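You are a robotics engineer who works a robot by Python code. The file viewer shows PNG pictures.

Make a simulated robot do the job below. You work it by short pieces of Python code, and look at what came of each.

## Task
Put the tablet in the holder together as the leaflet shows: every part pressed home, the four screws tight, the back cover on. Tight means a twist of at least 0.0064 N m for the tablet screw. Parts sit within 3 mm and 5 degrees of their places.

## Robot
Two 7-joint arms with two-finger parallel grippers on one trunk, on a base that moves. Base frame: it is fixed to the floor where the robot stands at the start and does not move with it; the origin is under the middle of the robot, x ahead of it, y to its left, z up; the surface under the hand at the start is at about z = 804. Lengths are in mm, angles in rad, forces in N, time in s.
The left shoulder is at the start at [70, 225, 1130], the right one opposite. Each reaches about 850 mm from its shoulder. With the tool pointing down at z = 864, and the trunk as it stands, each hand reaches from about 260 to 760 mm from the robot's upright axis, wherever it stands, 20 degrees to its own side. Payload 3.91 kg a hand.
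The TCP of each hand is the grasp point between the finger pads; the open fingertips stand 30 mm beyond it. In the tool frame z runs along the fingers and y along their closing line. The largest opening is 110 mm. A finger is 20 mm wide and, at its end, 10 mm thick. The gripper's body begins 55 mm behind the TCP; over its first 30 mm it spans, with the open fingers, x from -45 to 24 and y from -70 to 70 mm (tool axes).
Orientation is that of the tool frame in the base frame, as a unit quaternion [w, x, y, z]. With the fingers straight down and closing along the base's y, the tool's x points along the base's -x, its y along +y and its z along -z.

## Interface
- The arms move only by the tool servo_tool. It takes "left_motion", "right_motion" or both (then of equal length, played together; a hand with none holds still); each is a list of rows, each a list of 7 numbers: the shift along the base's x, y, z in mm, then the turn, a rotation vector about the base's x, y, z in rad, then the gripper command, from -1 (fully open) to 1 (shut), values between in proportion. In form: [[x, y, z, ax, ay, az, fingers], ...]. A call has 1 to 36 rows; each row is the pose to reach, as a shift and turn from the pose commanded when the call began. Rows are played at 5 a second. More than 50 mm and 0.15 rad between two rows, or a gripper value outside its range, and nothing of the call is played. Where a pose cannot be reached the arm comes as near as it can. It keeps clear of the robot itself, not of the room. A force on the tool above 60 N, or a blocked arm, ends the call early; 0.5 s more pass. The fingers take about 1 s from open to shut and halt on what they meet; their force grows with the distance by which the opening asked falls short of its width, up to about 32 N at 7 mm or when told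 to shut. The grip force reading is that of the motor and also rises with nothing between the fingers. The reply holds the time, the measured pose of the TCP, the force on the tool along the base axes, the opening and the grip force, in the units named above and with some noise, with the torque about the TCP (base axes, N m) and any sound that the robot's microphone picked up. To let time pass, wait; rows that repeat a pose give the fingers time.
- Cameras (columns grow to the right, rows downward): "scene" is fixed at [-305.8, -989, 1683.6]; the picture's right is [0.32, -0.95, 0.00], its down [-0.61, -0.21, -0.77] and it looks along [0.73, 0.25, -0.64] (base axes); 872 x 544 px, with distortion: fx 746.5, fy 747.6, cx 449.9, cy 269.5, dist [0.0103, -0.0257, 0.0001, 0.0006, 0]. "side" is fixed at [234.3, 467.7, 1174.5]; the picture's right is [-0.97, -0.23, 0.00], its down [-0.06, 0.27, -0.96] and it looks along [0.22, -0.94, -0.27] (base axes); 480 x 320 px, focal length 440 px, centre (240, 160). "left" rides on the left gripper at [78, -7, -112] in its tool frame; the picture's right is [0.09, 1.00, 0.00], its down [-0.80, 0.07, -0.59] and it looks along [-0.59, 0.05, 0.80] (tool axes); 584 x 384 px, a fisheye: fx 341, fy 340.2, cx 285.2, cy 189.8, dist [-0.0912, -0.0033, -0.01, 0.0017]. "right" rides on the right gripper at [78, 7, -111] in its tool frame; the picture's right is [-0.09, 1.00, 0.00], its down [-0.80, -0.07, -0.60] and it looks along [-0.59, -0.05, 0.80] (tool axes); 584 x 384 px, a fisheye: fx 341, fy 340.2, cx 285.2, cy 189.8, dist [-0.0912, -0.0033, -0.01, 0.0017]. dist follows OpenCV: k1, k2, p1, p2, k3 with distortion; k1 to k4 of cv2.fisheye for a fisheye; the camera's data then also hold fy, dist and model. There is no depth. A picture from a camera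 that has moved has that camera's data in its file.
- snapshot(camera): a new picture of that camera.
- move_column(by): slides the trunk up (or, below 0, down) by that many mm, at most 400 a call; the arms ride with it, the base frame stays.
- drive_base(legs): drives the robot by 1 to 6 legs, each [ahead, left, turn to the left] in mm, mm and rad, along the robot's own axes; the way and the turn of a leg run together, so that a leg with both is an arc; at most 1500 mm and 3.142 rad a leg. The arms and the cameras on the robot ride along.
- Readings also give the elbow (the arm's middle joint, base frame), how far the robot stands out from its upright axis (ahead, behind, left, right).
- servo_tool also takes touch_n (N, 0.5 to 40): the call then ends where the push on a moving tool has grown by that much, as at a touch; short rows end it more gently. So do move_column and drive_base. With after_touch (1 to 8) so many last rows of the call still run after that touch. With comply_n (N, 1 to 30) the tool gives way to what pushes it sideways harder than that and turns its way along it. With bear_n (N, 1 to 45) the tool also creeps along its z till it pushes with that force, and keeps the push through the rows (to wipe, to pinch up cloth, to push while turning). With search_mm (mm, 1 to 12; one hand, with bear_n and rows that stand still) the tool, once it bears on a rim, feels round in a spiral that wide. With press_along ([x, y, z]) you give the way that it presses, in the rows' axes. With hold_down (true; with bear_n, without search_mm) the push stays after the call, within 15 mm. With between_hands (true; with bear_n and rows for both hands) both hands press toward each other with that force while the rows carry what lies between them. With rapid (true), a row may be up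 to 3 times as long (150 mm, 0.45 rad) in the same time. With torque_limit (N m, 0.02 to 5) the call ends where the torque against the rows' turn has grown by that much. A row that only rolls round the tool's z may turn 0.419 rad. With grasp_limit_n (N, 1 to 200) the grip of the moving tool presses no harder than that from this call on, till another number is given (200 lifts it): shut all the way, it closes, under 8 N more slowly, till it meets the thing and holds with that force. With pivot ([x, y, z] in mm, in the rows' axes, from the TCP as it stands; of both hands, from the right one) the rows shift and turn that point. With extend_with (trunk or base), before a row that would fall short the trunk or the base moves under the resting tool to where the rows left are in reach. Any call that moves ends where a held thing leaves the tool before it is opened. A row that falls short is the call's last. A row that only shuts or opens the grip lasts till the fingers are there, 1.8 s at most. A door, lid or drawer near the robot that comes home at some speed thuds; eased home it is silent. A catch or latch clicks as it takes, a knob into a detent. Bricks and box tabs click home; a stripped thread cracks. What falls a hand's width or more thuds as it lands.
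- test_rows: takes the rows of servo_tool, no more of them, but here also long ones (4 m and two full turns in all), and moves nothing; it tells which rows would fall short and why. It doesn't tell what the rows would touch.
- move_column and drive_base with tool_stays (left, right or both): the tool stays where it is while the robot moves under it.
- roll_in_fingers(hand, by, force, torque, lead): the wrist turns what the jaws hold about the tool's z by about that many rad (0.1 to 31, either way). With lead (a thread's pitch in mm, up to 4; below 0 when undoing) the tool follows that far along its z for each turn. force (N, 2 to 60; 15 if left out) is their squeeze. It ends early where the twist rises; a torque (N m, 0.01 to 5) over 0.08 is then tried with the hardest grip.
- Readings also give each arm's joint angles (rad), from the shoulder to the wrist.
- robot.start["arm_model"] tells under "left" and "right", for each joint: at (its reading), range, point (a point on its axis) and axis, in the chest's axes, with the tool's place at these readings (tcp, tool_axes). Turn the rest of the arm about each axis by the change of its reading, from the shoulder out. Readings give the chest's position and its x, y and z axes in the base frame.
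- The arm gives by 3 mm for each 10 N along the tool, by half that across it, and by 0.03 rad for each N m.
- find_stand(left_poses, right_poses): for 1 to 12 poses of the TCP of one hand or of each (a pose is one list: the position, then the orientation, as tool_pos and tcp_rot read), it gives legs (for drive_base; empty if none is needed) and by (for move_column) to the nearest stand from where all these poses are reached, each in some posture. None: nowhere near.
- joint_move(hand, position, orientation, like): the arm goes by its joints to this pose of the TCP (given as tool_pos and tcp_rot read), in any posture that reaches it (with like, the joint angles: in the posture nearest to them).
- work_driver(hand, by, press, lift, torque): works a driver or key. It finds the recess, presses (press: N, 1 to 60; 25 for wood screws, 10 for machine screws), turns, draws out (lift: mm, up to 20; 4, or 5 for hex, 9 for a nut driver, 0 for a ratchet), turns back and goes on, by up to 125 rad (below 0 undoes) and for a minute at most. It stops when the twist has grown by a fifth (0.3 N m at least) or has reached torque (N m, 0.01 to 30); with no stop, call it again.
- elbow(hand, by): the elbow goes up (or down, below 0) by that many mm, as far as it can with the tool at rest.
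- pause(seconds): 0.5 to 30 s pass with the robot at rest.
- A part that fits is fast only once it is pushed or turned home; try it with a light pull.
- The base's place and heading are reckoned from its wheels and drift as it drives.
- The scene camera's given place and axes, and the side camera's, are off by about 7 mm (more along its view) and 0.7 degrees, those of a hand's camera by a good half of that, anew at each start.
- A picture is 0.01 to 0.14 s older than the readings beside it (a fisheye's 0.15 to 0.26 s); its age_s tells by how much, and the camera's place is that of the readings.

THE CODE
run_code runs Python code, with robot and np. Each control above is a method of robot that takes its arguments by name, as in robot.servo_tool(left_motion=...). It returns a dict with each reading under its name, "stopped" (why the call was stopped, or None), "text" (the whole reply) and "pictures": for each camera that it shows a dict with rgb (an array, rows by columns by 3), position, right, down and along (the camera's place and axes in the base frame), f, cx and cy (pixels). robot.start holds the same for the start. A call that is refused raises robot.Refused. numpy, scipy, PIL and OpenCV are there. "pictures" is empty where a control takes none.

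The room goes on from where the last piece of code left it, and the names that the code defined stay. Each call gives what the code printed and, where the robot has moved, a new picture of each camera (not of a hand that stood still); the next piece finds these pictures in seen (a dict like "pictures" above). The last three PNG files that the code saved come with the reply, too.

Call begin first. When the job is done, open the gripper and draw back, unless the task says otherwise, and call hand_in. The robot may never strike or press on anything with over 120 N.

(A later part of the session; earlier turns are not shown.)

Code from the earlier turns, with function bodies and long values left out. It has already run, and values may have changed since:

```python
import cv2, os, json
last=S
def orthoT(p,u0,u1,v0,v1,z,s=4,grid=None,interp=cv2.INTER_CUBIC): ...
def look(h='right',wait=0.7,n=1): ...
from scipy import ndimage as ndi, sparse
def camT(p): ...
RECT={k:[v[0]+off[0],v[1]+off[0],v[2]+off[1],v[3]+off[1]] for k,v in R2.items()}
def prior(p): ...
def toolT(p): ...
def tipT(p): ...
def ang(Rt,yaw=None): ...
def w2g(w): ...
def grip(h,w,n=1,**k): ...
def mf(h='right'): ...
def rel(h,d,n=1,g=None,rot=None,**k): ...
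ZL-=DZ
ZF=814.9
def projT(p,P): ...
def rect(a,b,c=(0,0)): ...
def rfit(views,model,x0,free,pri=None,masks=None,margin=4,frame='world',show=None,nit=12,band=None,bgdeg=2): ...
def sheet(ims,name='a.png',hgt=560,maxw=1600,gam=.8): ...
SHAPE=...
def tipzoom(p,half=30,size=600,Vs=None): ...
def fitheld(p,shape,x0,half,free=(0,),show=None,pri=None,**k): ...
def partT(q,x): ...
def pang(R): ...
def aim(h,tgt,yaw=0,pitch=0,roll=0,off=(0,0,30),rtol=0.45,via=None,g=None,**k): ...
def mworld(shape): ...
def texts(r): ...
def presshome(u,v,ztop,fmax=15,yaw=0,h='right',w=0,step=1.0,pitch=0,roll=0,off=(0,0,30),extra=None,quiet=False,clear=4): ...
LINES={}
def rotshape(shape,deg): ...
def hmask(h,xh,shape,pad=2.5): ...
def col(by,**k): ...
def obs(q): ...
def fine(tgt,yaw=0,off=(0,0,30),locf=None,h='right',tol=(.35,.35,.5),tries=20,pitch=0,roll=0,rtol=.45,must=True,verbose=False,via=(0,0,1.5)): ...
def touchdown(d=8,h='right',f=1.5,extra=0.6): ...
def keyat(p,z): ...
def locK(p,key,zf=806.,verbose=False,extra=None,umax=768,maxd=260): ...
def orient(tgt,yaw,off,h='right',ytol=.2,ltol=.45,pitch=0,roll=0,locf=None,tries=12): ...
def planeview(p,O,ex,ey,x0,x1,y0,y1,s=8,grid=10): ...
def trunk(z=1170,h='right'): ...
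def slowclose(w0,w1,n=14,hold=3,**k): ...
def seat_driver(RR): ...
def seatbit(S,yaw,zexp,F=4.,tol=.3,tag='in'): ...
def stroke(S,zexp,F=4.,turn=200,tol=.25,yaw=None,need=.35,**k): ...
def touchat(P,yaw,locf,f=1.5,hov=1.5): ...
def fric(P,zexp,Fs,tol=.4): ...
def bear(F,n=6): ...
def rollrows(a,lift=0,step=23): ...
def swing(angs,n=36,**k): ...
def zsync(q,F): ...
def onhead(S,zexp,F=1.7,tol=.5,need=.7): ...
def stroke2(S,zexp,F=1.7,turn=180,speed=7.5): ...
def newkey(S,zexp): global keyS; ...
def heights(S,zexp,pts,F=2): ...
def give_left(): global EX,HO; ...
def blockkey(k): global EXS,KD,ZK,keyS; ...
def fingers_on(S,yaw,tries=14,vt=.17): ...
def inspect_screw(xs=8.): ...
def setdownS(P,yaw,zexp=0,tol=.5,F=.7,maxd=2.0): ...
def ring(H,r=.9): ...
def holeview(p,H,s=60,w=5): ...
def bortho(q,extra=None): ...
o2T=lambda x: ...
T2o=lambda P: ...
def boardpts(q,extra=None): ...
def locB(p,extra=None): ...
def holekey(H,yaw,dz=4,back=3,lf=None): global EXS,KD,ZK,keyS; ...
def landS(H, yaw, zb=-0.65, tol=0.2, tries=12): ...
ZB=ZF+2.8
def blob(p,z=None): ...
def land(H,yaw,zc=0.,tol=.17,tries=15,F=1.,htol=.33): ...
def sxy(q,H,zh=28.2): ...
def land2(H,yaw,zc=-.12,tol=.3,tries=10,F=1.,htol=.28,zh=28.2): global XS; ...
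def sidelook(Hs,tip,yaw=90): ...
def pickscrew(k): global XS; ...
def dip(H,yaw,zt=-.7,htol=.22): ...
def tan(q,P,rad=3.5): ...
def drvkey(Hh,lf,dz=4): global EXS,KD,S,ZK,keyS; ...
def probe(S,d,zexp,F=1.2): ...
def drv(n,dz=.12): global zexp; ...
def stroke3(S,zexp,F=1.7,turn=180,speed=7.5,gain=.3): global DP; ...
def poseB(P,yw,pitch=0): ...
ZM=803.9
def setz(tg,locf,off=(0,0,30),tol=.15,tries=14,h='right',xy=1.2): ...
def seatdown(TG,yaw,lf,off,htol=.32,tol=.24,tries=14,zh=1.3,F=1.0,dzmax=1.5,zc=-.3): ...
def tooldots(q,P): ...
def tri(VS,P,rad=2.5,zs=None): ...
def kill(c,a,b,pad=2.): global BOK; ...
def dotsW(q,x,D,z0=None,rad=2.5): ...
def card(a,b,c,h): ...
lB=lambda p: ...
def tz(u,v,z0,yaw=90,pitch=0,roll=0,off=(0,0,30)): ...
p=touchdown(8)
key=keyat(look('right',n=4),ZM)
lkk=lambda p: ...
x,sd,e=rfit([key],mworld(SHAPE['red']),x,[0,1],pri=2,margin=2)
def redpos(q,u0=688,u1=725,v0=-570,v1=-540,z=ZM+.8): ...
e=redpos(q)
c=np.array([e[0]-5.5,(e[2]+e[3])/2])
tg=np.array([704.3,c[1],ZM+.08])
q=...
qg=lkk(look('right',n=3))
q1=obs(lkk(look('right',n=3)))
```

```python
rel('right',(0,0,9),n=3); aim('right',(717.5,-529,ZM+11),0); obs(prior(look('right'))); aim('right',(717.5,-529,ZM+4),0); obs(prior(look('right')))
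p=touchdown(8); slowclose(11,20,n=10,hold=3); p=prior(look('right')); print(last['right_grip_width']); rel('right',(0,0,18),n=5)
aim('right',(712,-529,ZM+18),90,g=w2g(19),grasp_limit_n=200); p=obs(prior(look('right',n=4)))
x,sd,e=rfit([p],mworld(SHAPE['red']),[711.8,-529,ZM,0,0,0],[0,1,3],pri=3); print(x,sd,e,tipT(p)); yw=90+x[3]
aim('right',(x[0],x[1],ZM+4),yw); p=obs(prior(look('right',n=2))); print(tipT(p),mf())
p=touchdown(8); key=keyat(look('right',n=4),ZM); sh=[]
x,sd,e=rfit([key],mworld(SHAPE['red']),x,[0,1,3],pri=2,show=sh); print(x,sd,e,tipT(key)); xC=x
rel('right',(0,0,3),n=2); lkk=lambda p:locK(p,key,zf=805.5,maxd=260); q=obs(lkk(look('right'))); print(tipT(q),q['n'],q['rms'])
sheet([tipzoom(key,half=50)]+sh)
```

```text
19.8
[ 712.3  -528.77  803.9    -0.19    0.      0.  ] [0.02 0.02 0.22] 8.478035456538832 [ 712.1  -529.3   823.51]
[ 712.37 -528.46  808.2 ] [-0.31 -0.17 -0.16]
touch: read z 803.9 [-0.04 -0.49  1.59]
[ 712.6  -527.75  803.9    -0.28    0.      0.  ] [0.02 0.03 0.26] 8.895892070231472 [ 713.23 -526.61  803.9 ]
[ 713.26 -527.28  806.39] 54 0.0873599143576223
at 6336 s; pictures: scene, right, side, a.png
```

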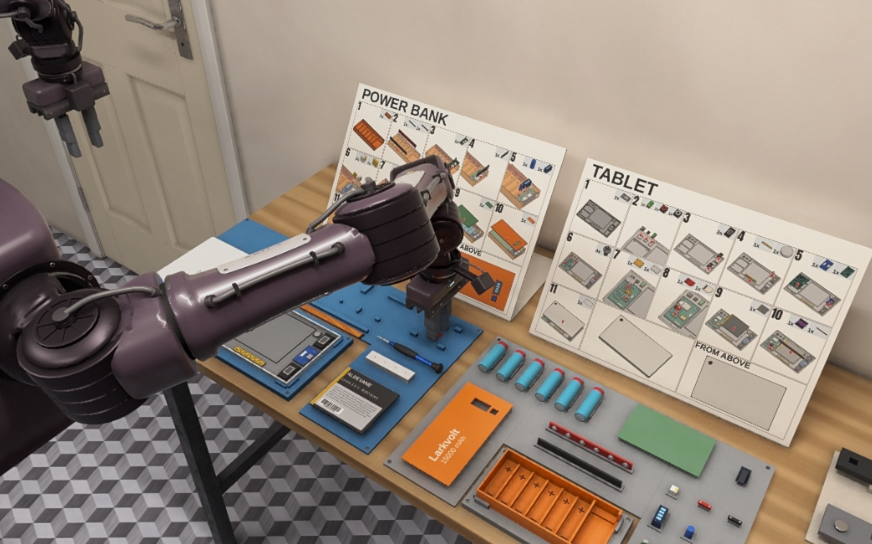

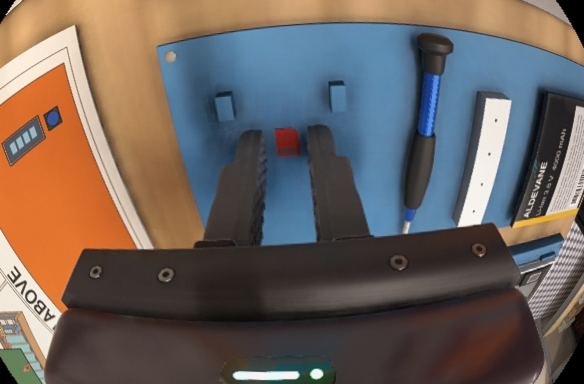

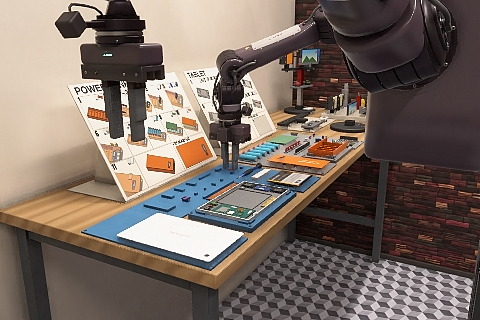

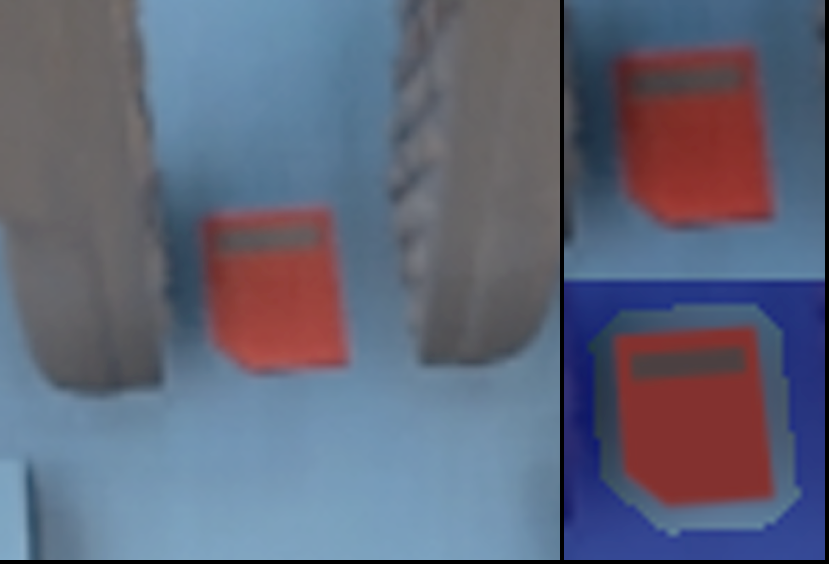

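```python
yw=90-.25; tg=np.array([xC[0],xC[1]+1.5,ZM+.08])
grip('right',15.5); obs(lkk(look('right')))
q=fine(tg+[0,0,1.6],yw,locf=lkk,tol=(.4,.5,.7))
col(-(q['err'][2]+1.6)-.1); q=lkk(look('right',n=2)); print(tipT(q)-tg,mf())
if tipT(q)[2]-tg[2]>.15: col(-.5); q=lkk(look('right',n=2)); print(tipT(q)-tg,mf())
r=slowclose(15,5,n=10,hold=4,grasp_limit_n=10); qg=lkk(look('right',n=3)); print(last['right_grip_width'],last['right_grip_force'],tipT(qg)-tg,mf())
zb=30+max(0,tipT(qg)[2]-ZM)
rel('right',(0,0,14),n=7); p=look('right',n=5); print(last['right_grip_width'])
shH=rotshape(SHAPE['red'],-90); sh=[]
xh,sd,e=fitheld(p,shH,np.array([1.5,-.15,zb,0,0,0.]),5.5,free=(0,),show=sh,bgdeg=1); print(xh,sd,e)
pz=prior(p); t,R=toolT(pz)
sheet([planeview(pz,t+R@[0,0,xh[2]-.8],R[:,1],R[:,0],-12,12,-10,14,s=26,grid=2)]+sh,hgt=624)
```

```text
fine 3 [ 0.01  0.23 -0.06] [89.96 -0.12  0.15] n 55 0.08 F [ 0.05 -0.48  0.38]
[0.12 0.73 0.35] [-0.14 -0.08  0.11]
[0.52 0.49 0.08] [0.05 0.07 0.59]
10.2 15.3 [0.08 0.03 0.13] [ 0.93 -1.41  2.29]
10.2
[ 1.38 -0.15 30.21  0.    0.    0.  ] [0.03] 11.46810083553631
at 6350 s; pictures: scene, right, side, a.png
```

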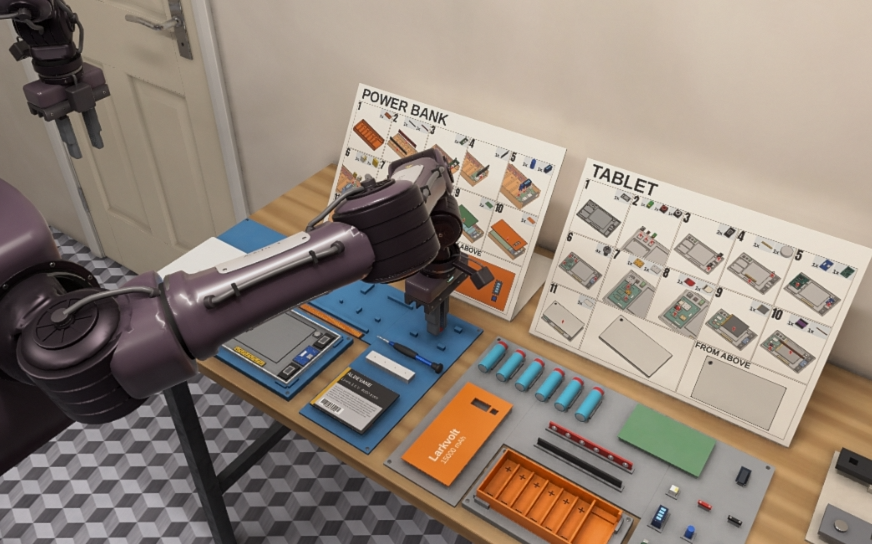

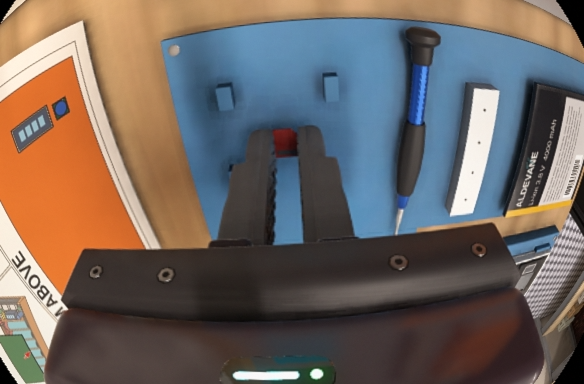

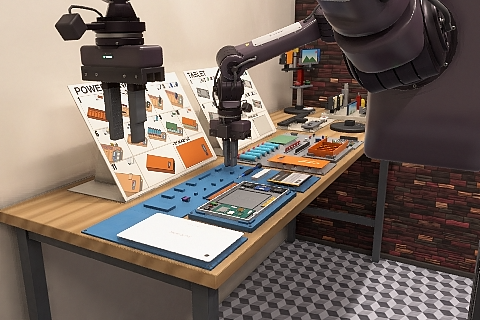

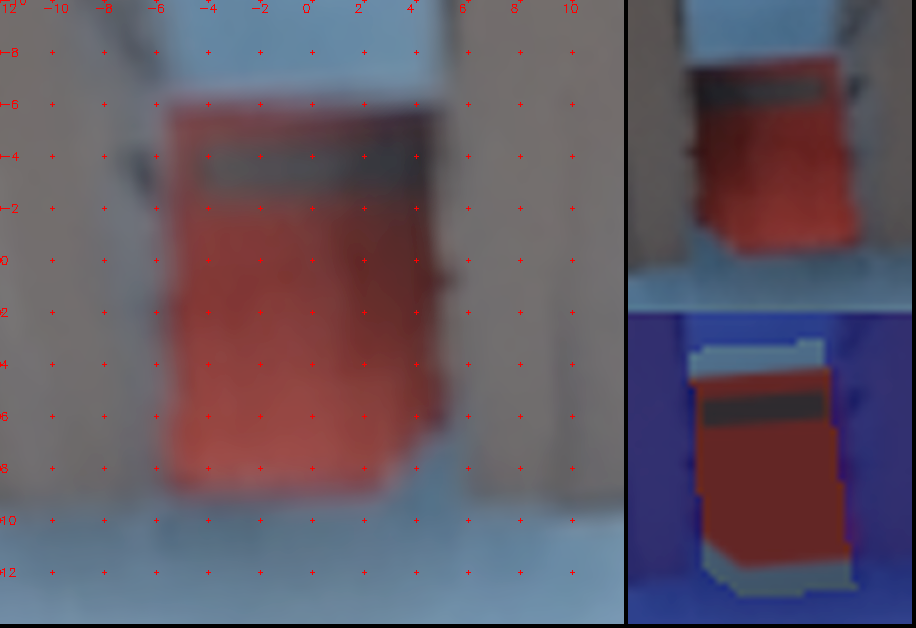

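```python
xh[2]=30.03; xh[0]=1.47; EX=hmask('right',xh,shH); lB=lambda p:locB(p,EX)
TG=np.array([514.25,-226.97,ZB+1.03])
aim('right',(680,-500,850),90); aim('right',(560,-300,850),90); trunk(1165)
aim('right',TG+[0,0,14],90,off=xh[:3]); q=obs(lB(look('right'))); print(q['n'],q['nb'])
q=orient(TG+[0,0,4],90,xh[:3],locf=lB,ytol=.4); print(q['n'],q['nb'],fitheld(look('right',n=4),shH,xh,5.5,free=(0,),bgdeg=1)[0])
q=seatdown(TG,90,lB,xh[:3],zc=0,dzmax=1.2,tol=.24,zh=1.5)
F4=np.c_[rect(12.6,16.6)+TG[:2],np.full(4,ZB+.65)]
sheet([tipzoom(q,half=45,Vs=[F4])])
```

```text
116 41
orient 1 [ 0.14 -0.14 -0.02]
109 36 [ 1.22 -0.15 30.03  0.    0.    0.  ]
  down [ 0.75 -0.85  0.  ] [89.88  0.15  0.02] [ 0.23 -1.05  1.69] 105
  down [-0.59 -0.17  0.08] [89.91  0.11  0.12] [ 0.08 -0.46  1.55] 108
  down [-0.58 -0.19  0.1 ] [89.91  0.09  0.08] [-0.28 -0.47  1.65] 108
  down [0.61 0.45 0.03] [89.93  0.22  0.15] [0.84 0.24 2.76] 107
  down [0.11 0.38 0.04] [89.89  0.14  0.05] [-0.24 -0.19  0.66] 107
  down [ 0.11  0.4  -0.03] [89.88  0.12 -0.  ] [-0.51 -1.15  2.18] 107
  down [ 0.34  0.36 -0.01] [89.9   0.14  0.05] [-0.37  0.    1.55] 107
  down [-0.12  0.35  0.  ] [89.89  0.12  0.04] [-0.58 -0.67  2.98] 109
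  down [0.22 0.23 0.06] [89.9   0.13  0.05] [-0.13  0.16  0.39] 107
  down [ 0.14 -0.06 -0.04] [89.86  0.16  0.06] [-0.43 -0.56  4.69] 108
at 6443 s; pictures: scene, right, side, a.png
```

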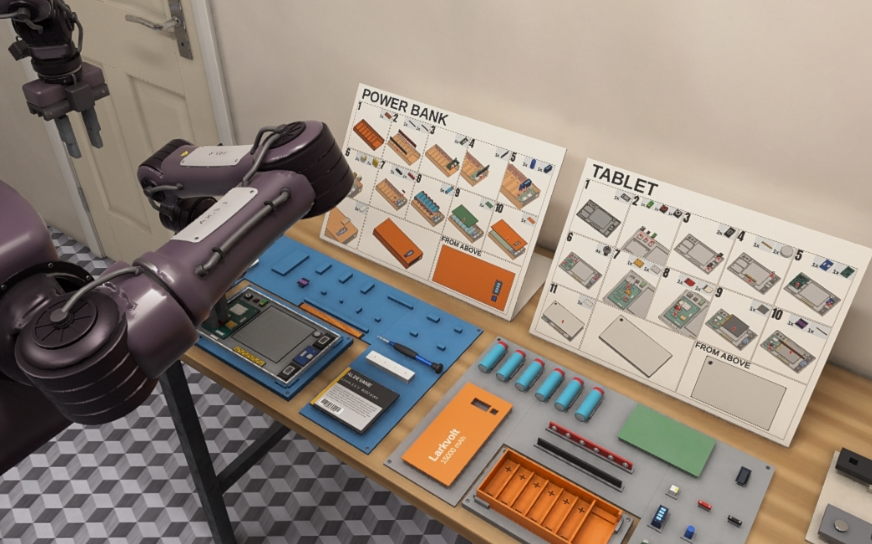

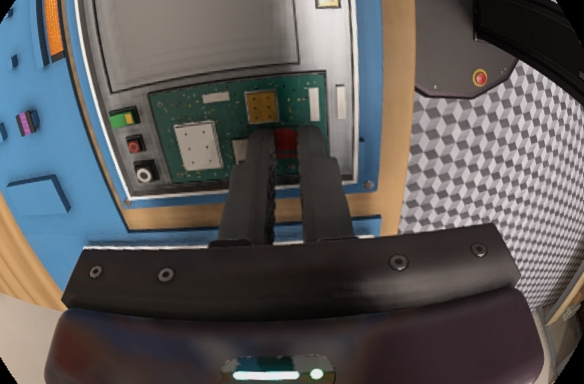

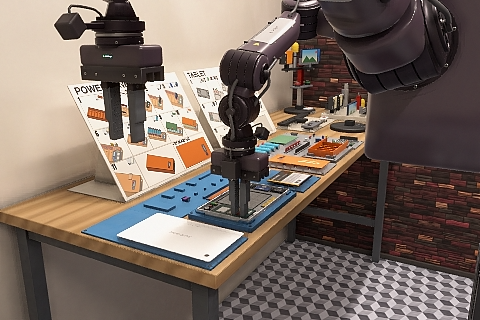

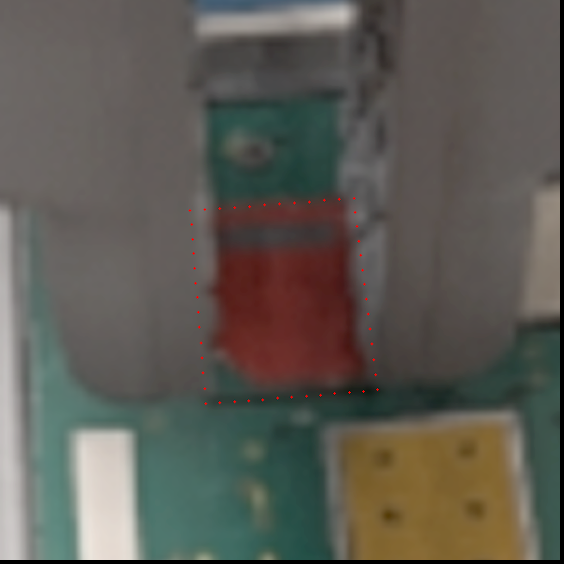

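```python
col(.7); q=lB(look('right',n=2)); t,R=toolT(q); print(t+R@xh[:3]-TG,mf())
if np.abs((t+R@xh[:3]-TG)[:2]).max()<.3:
    slowclose(7,14,n=10,hold=3); q=lB(look('right',n=2)); print(last['right_grip_width'],texts(last),mf())
    col(7); EX=None; rel('right',(0,0,8),n=2); grip('right',50,grasp_limit_n=200,n=2); VS=[]
    for P,yw in [((514,-227,828),90),((514,-227,828),135),((514,-227,828),180)]:
        aim('right',P,yw); VS.append(obs(locB(look('right',n=4))))
    sh=[]; x,sd,e=rfit(VS,mworld(SHAPE['red']),[TG[0],TG[1],ZB+.2,0,0,0],range(6),pri=[1,1,1,3,3,3],show=sh,margin=2); print(x-np.r_[TG[:2],ZB,0,0,0],sd,e)
    sheet([orthoT(v,504,525,-238,-216,ZB+.9,s=22,grid=5) for v in VS],hgt=462,maxw=1600)
```

```text
[ 0.14 -0.05 -0.03] [-0.57 -0.71  2.35]
14.2 [] [-0.3  -0.76  2.1 ]
[ 0.16  0.19  0.21 -0.17 -1.86 -1.51] [0.02 0.02 0.05 0.17 0.46 0.4 ] 5.819984738472209
at 6457 s; pictures: scene, right, left, side, a.png
```

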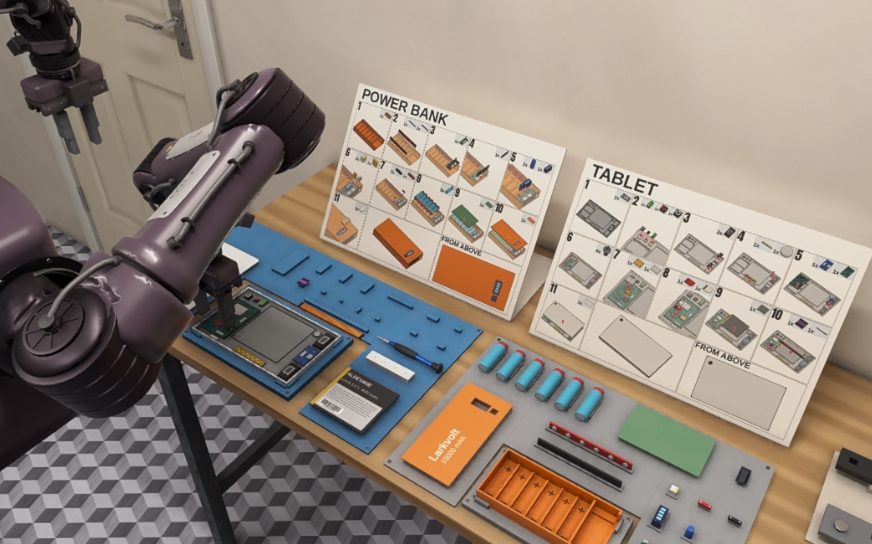

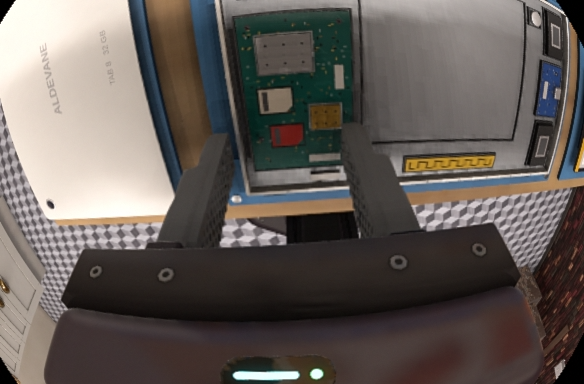

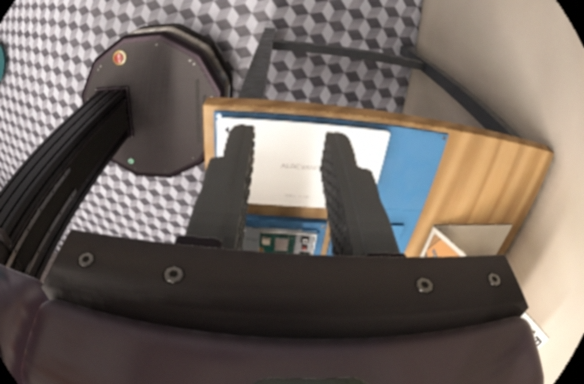

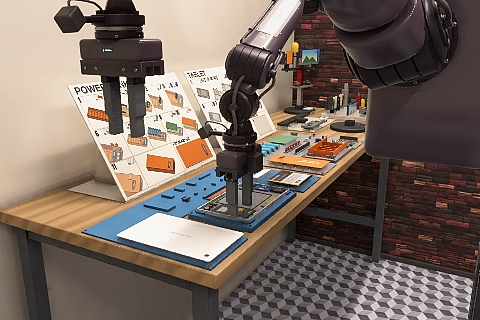

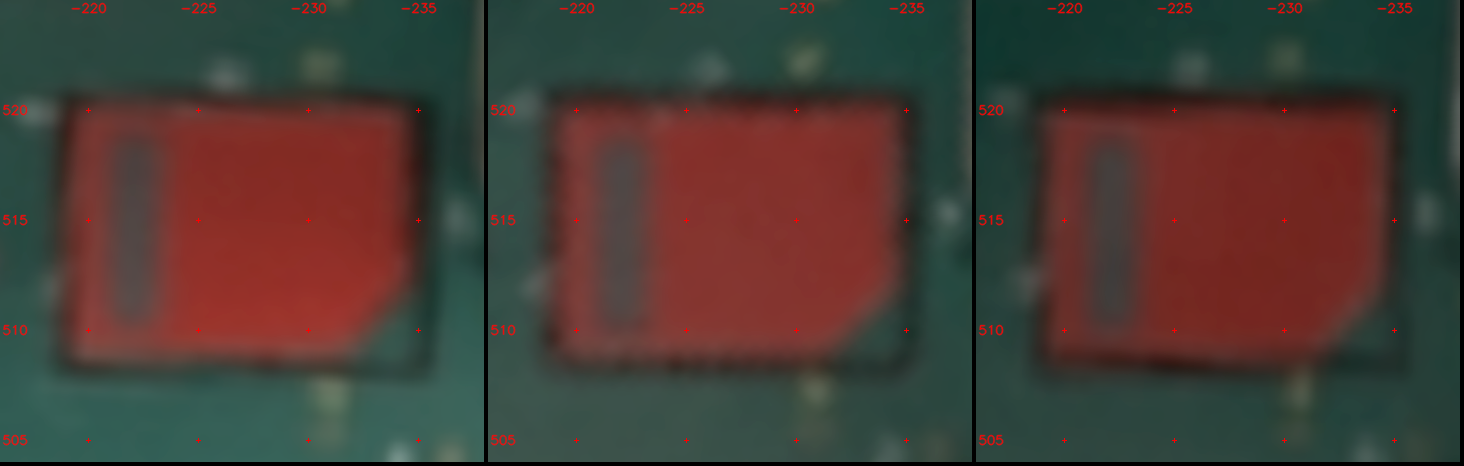

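```python
kill(TG,12.6,16.6,1.5)
q=presshome(514.3,-227.0,ZB+.8,fmax=6,yaw=180,w=50,pitch=12,off=(9.3,-30.3,30))
aim('right',(545,-290,860),180,0); aim('right',(540,-420,880),90,0,g=-1.)
VB=[]
for P,yw in [((530,-500,850),90),((540,-510,850),0),((520,-510,850),180)]:
    aim('right',P,yw); VB.append(obs(prior(look('right',n=3))))
sheet([orthoT(v,470,600,-575,-445,815,s=5,grid=10) for v in VB[::2]]+[orthoT(VB[1],470,600,-575,-445,815,s=5,grid=10)],hgt=520,maxw=1700)
```

```text
52
  >> heard: snap
['heard: snap', "stopped in row 10 (right hand): the force on the tool changed by as much as was asked; the commanded pose now lies on the row's line, as far along as the tool got"]
  touch at [-0.73  1.88  0.48] F [-0.18  0.02  0.87]
   at [-0.57  1.81  0.24] F [-1.56  0.56  3.65]
   at [-0.58  1.73  0.21] F [-0.7   0.98  4.04]
   at [-0.63  1.77  0.07] F [-0.63  0.84  6.38]
  end [-0.63  1.77  0.07] [-0.63  0.84  6.38]
Traceback (most recent call last):
  File "code270", line 6, in <module>
    aim('right',P,yw); VB.append(obs(prior(look('right',n=3))))
    ~~~^^^^^^^^^^^^^^
  File "code42", line 25, in aim
    if 'every row' not in t['text']: raise RuntimeError(t['text'][:400])
                                     ^^^^^^^^^^^^^^^^^^^^^^^^^^^^^^^^^^^
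RuntimeError: right hand would fall short: row 4, 5, 6, 7, 8, 9, 10, 11, 12, 13, 14, 15, 16, 17, 18, 19, 20, 21, 22, 23, 24, 25 (row 4: joint 5, 7 at its end (1 is at the shoulder); short by 2.0 mm and 0.07 rad; another posture of the arm reaches the last pose; with extend_with the robot looks for a place from which the rows are in reach)
at 6478 s; pictures: scene, right, side
```

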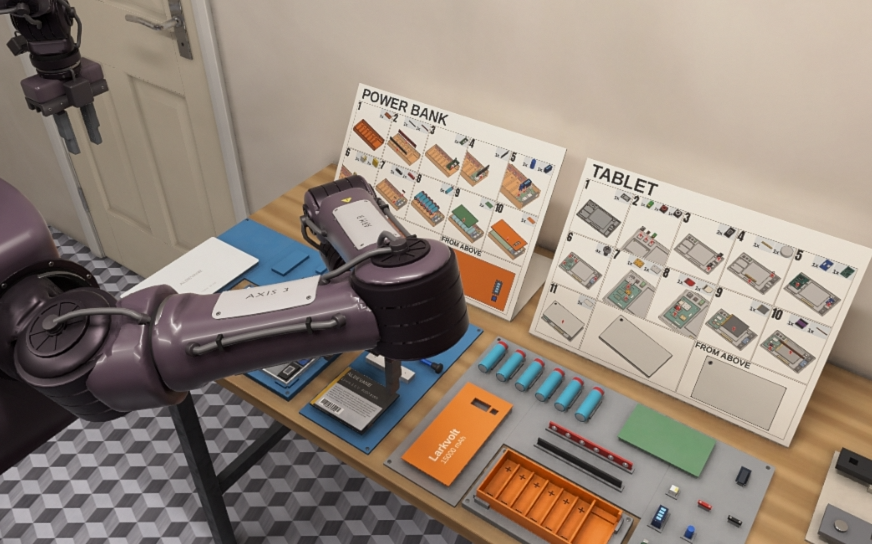

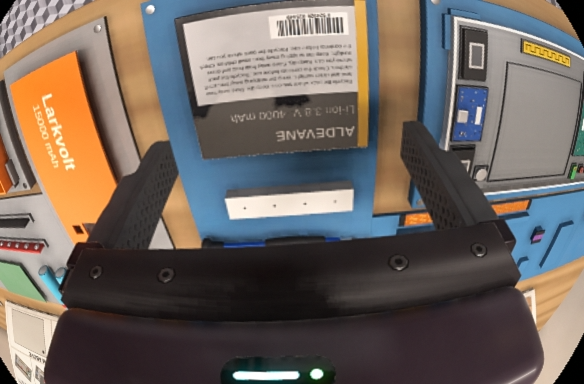

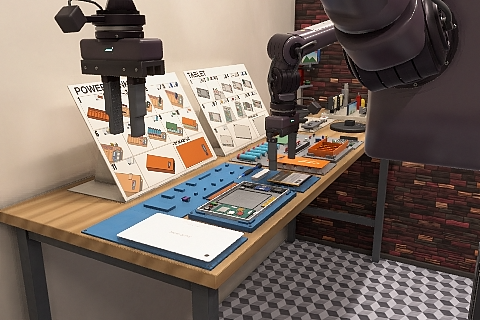

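```python
aim('right',(530,-510,850),90); aim('right',(515,-510,845),180); VB.append(obs(prior(look('right',n=3))))
sheet([orthoT(v,470,600,-575,-445,814.5,s=5,grid=10) for v in VB],hgt=540,maxw=1700)
aim('right',(530,-510,824),180,g=w2g(30)); obs(prior(look('right'))); aim('right',(530,-510,820),180,step=1,touch_n=2); obs(prior(look('right')))
p=touchdown(9); pt=look('right',n=3); print(tipT(prior(pt)),mf()); rel('right',(0,0,10),n=3)
```

```text
[ 530.34 -510.    814.86] [ 0.73 -0.96  1.94]
at 6496 s; pictures: scene, right, side, a.png
```

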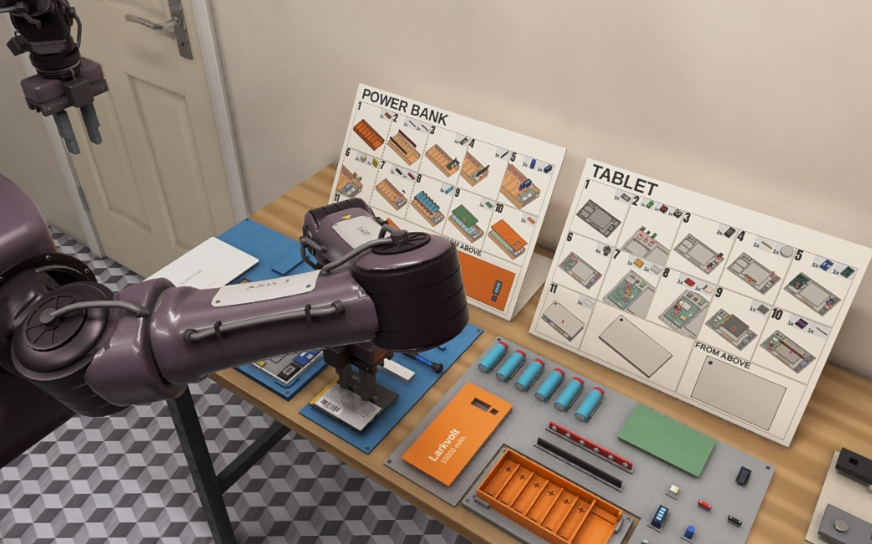

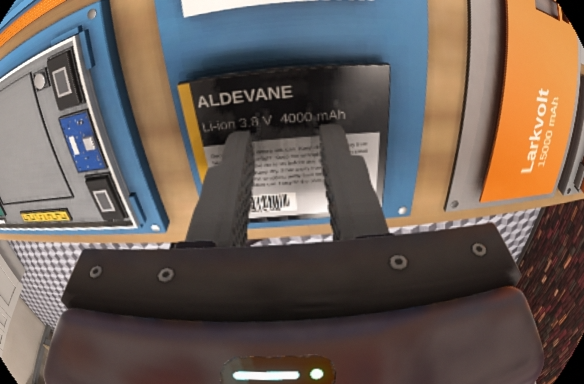

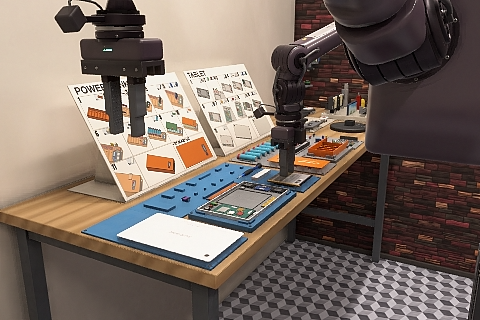

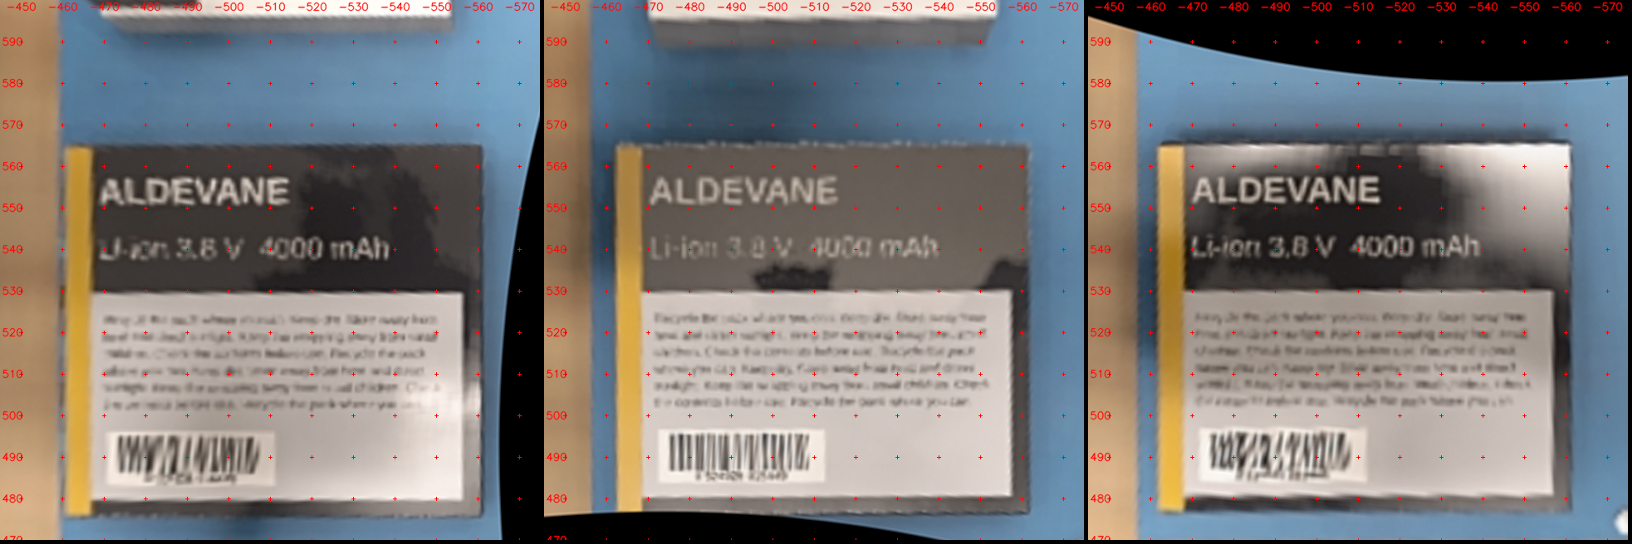

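```python
def edge1(p,O,ex,ey,x,ys,rad=2.5,ch=None):
    # position of the strongest edge along ex near x, for each band of ey
    out=[]
    for y in ys:
        xs=x+np.arange(-rad,rad+.01,.1); P=O+xs[:,None,None]*ex+(y+np.linspace(-3,3,13))[None,:,None]*ey
        uv=projT(p,P).astype(np.float32); im=cv2.remap(p['rgb'].astype(np.float32),uv[...,0],uv[...,1],cv2.INTER_CUBIC).mean(1)
        g=np.linalg.norm(np.gradient(ndi.gaussian_filter1d(im,2,axis=0),axis=0),axis=1) if ch is None else np.abs(np.gradient(ndi.gaussian_filter1d(im@np.array(ch,float),2)))
        k=g.argmax(); w=np.clip(g-.5*g[k],0,None)*(np.abs(np.arange(len(g))-k)<10); out.append(float(w@xs/w.sum()))
    return np.array(out)
ZT=814.7; key=keyat(pt,ZT); lkk=lambda p:locK(p,key,zf=812,maxd=260)
eu,ev=np.array([1.,0,0]),np.array([0,1.,0]); BL=[-1,0,1]
aim('right',(520.7,-511.3,ZT+8),180,g=-1.); grip('right',110,n=2); p=obs(prior(look('right',n=4))); print(tipT(p),last['right_grip_width'])
O=np.array([520.7,-511.3,ZT])
print('far',edge1(p,O,eu,ev,45,[-35,0,35],ch=BL),'near',edge1(p,O,eu,ev,-45,[-25,0,25],ch=BL),'left',edge1(p,O,ev,eu,50,[20,38],ch=BL),'right',edge1(p,O,ev,eu,-50,[20,38],ch=BL))
sheet([orthoT(p,465,580,-575,-445,ZT,s=6,grid=10)],hgt=690)
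```

```text
touch: read z 814.86 [ 0.18 -0.68 -0.1 ]
[ 520.42 -511.34  823.54] 110.1
far [43.95 44.07 43.6 ] near [-45.15 -45.25 -45.4 ] left [51.25 51.33] right [-48.34 -48.24]
at 6498 s; pictures: scene, right, side, a.png
```

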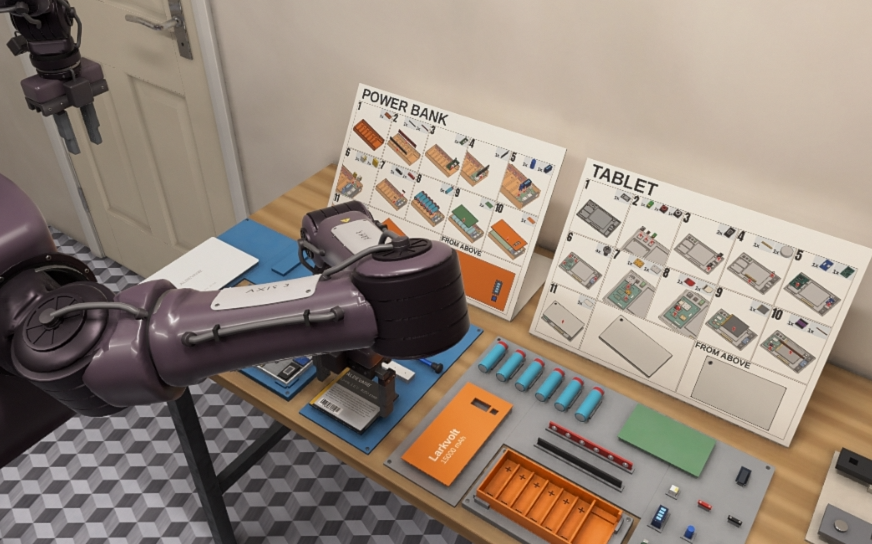

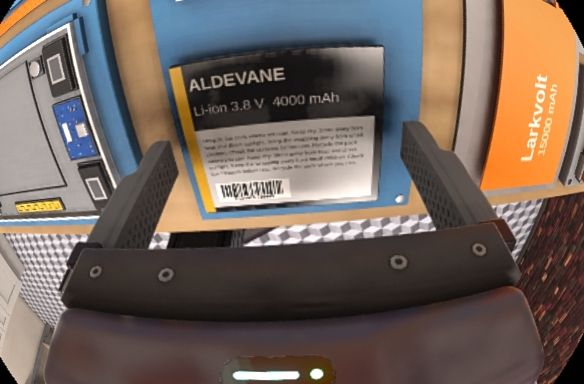

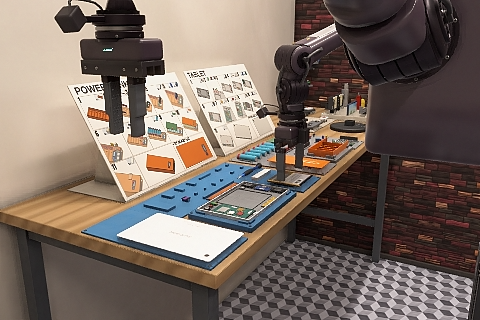

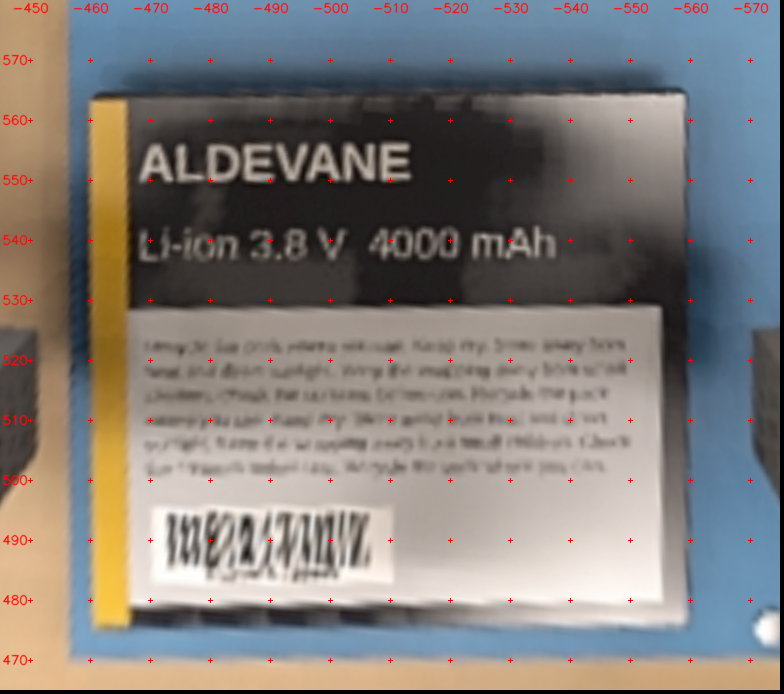

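```python
aim('right',(519.8,-509.8,ZT+1.5),180); q=obs(lkk(look('right',n=4))); print(tipT(q),q['n'],q['rms'])
fa,ne,le,ri=edge1(q,O,eu,ev,45,[-35,0,35],ch=BL),edge1(q,O,eu,ev,-45,[-25,0,25],ch=BL),edge1(q,O,ev,eu,50,[20,38],ch=BL),edge1(q,O,ev,eu,-50,[20,38],ch=BL); print(fa,ne,le,ri)
c=O[:2]+[(fa.mean()-.8+ne.mean())/2,(le.mean()+ri.mean())/2]; print(c)
tg=np.r_[c,ZT-1.6]
q=fine(tg,180,locf=lkk,tol=(.5,.45,.35))
r=slowclose(108,90,n=12,hold=4,grasp_limit_n=28); qg=lkk(look('right',n=3)); print(last['right_grip_width'],last['right_grip_force'],tipT(qg)-tg,ang(toolT(qg)[1]),mf())
ztop_t=30+tipT(qg)[2]-ZT; print(ztop_t)
rel('right',(0,0,12),n=8); p=look('right',n=5); print(last['right_grip_width'],mf())
pz=prior(p); t,R=toolT(pz); Ot=t+R@[0,0,ztop_t]
def batedges(pz):
    t,R=toolT(pz); Ot=t+R@[0,0,ztop_t]
    return edge1(pz,Ot,R[:,0],R[:,1],45,[-40,-20,0,20,40],ch=BL),edge1(pz,Ot,R[:,0],R[:,1],-45,[-25,0,25],ch=BL),edge1(pz,Ot,R[:,1],R[:,0],50,[22,38],ch=BL),edge1(pz,Ot,R[:,1],R[:,0],-50,[22,38],ch=BL),edge1(pz,Ot,R[:,0],R[:,1],9,[-30,0,30]),edge1(pz,Ot,R[:,0],R[:,1],-40.5,[-20,0,20],rad=1.8)
print(batedges(qg)); print(batedges(pz))
sheet([planeview(pz,Ot,R[:,1],-R[:,0],-60,60,-55,55,s=6,grid=10)],hgt=660,gam=1)
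```

```text
[ 520.89 -510.23  817.29] 103 0.14693477832368101
[45.15 45.25 45.01] [-44.53 -44.29 -44.35] [50.26 50.37] [-49.58 -49.42]
[ 520.67 -510.89]
fine 19 [-0.05  0.13 -0.12] [179.96   0.28  -0.27] n 102 0.16 F [ 0.44 -0.4   0.14]
99.1 25.1 [ 0.51 -0.41  0.48] [179.91   0.33   0.07] [ 0.04 -0.1  -0.18]
28.876243519079935
99.1 [-0.15 -0.01 -0.78]
(array([44.77, 44.52, 44.92, 44.75, 44.71]), array([-45.12, -45.06, -45.31]), array([49.68, 49.59]), array([-50.29, -50.3 ]), array([8.49, 8.63, 8.63]), array([-41.45, -41.21, -40.92]))
(array([44.66, 44.53, 44.53, 44.73, 44.76]), array([-45.09, -44.97, -45.28]), array([49.63, 49.56]), array([-50.21, -50.27]), array([8.49, 8.63, 8.62]), array([-41.45, -41.22, -40.9 ]))
at 6540 s; pictures: scene, right, left, side, a.png
```

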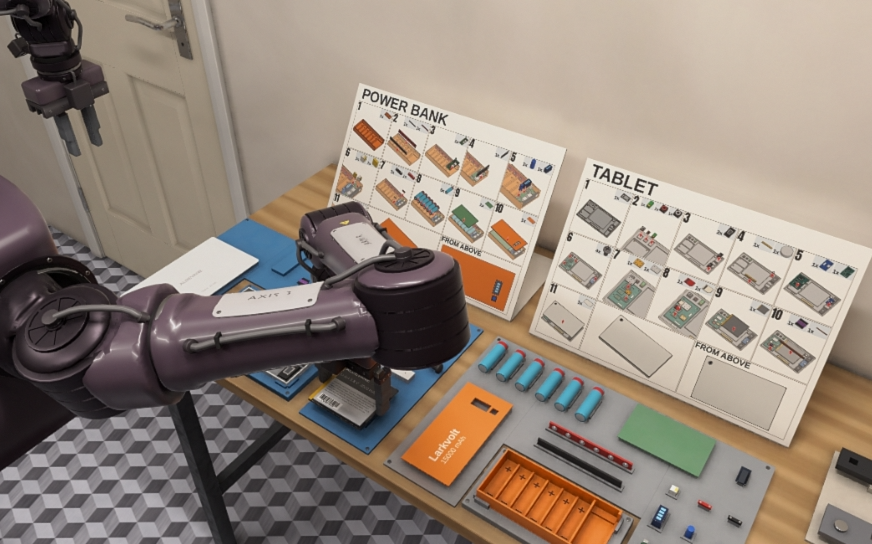

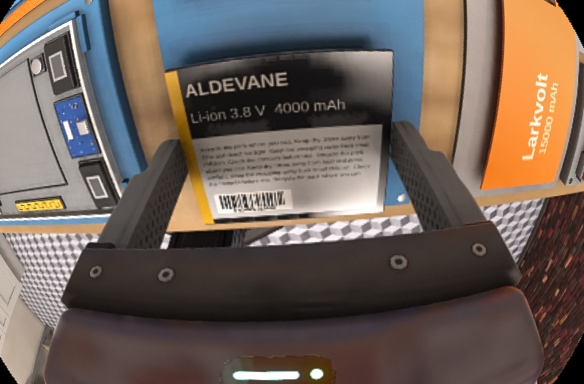

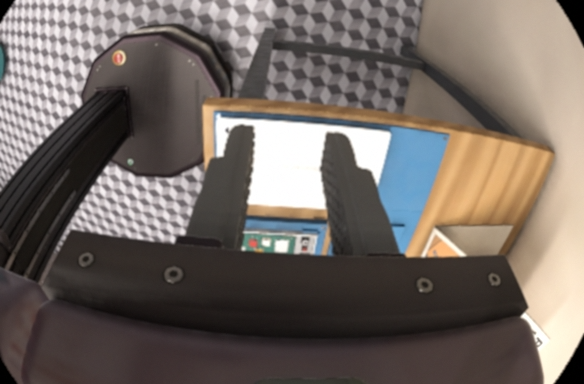

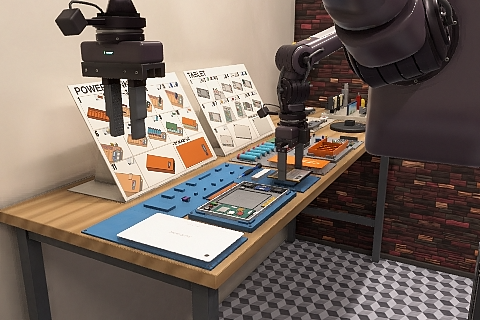

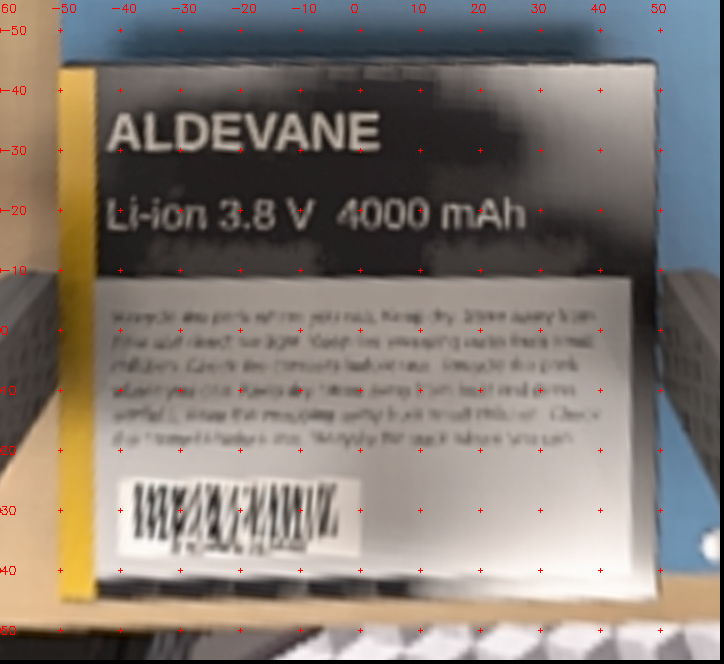

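```python
print(RECT['bat'],RECT['main'],ZL if not isinstance(ZL,dict) else ZL.get('bat'))
print([(k,np.round(v[:5],2).tolist()) for k,v in LINES.items() if k[0]=='bat'])
shH=[(rect(90,100),0,4.)]; xh=np.array([-.75,-.3,ztop_t+4.,0,0,0]); EX=hmask('right',xh,shH,pad=1.); lB=lambda p:locB(p,EX)
TG=np.array([551.27,-315.03,ZF])
aim('right',(520.7,-505,ZT+35),180,step=8); aim('right',TG+[0,0,35],180,off=xh[:3],step=12); trunk(1165); q=obs(lB(look('right'))); print(q['n'],q['nb'],last['right_grip_width'])
aim('right',TG+[0,0,12],180,off=xh[:3],step=6); q=obs(lB(look('right',n=4))); print(q['n'],q['nb'],q['rms'],partT(q,xh)[0]-TG,pang(partT(q,xh)[1]),camT(q)[0]-camT(prior(q['raw']))[0])
print(batedges(q))
```

```text
[np.float64(505.4680072992133), np.float64(597.1452554199739), np.float64(-365.8637870857137), np.float64(-264.19354842254495)] [np.float64(492.841665177573), np.float64(575.841665177573), np.float64(-259.6856607375587), np.float64(-207.9229476562483)] 815.6157594296525
[(('bat', 0), [0.0, 505.47, -364.26, -265.79, 815.62]), (('bat', 1), [0.0, 597.15, -364.26, -265.79, 815.62]), (('bat', 2), [1.0, -365.86, 507.07, 595.55, 815.62]), (('bat', 3), [1.0, -264.19, 507.07, 595.55, 815.62])]
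96 7 99.1
93 12 0.2627915003406207 [ 0.18  0.28 13.03] [179.76  -0.09  -0.14] [-0.13 -1.97 -0.96]
(array([44.2 , 43.05, 45.6 , 45.45, 45.5 ]), array([-44.87, -45.06, -44.9 ]), array([48.45, 51.15]), array([-50.27, -50.23]), array([8.47, 8.63, 8.63]), array([-41.45, -41.22, -41.05]))
at 6548 s; pictures: scene, right, side
```

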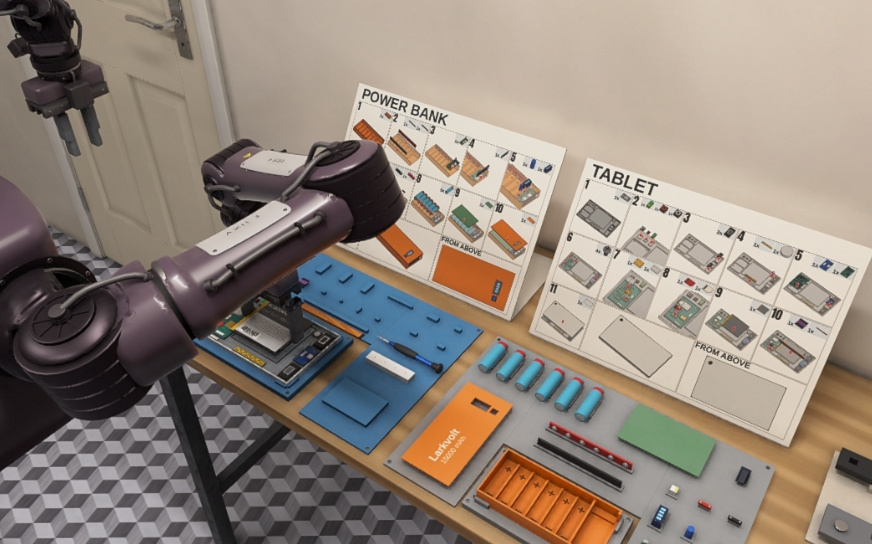

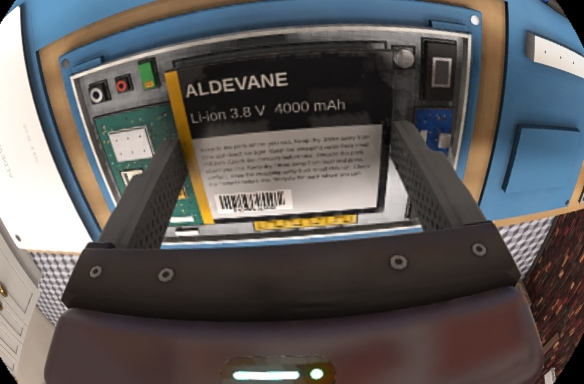

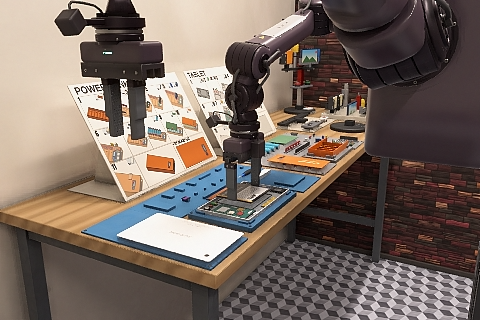

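```python
xh[0]=-.85
q=orient(TG+[0,0,6],180,xh[:3],locf=lB,ytol=.13,ltol=.35,tries=20)
TG2=TG+[0,0,1.0]
q=seatdown(TG2,180,lB,xh[:3],zc=0,dzmax=.9,tol=.33,zh=2.4,htol=.35,F=1.2,tries=6)
print(batedges(q)[4:],last['right_grip_width'])
```

```text
orient 20 [ 0.1   0.07 -0.18]
  down [ 0.25  0.01 -0.62] [179.83  -0.12   0.12] [-0.13 -0.21 -0.43] 72
  down [ 0.29  0.02 -0.61] [179.83  -0.1    0.11] [-0.32 -0.02 -0.3 ] 72
  down [ 0.31  0.04 -0.81] [179.82  -0.07   0.23] [-0.54 -0.54  1.51] 72
(array([8.46, 8.62, 8.62]), array([-41.23, -41.15, -40.92])) 99.1
at 6586 s; pictures: scene, right, left, side
```

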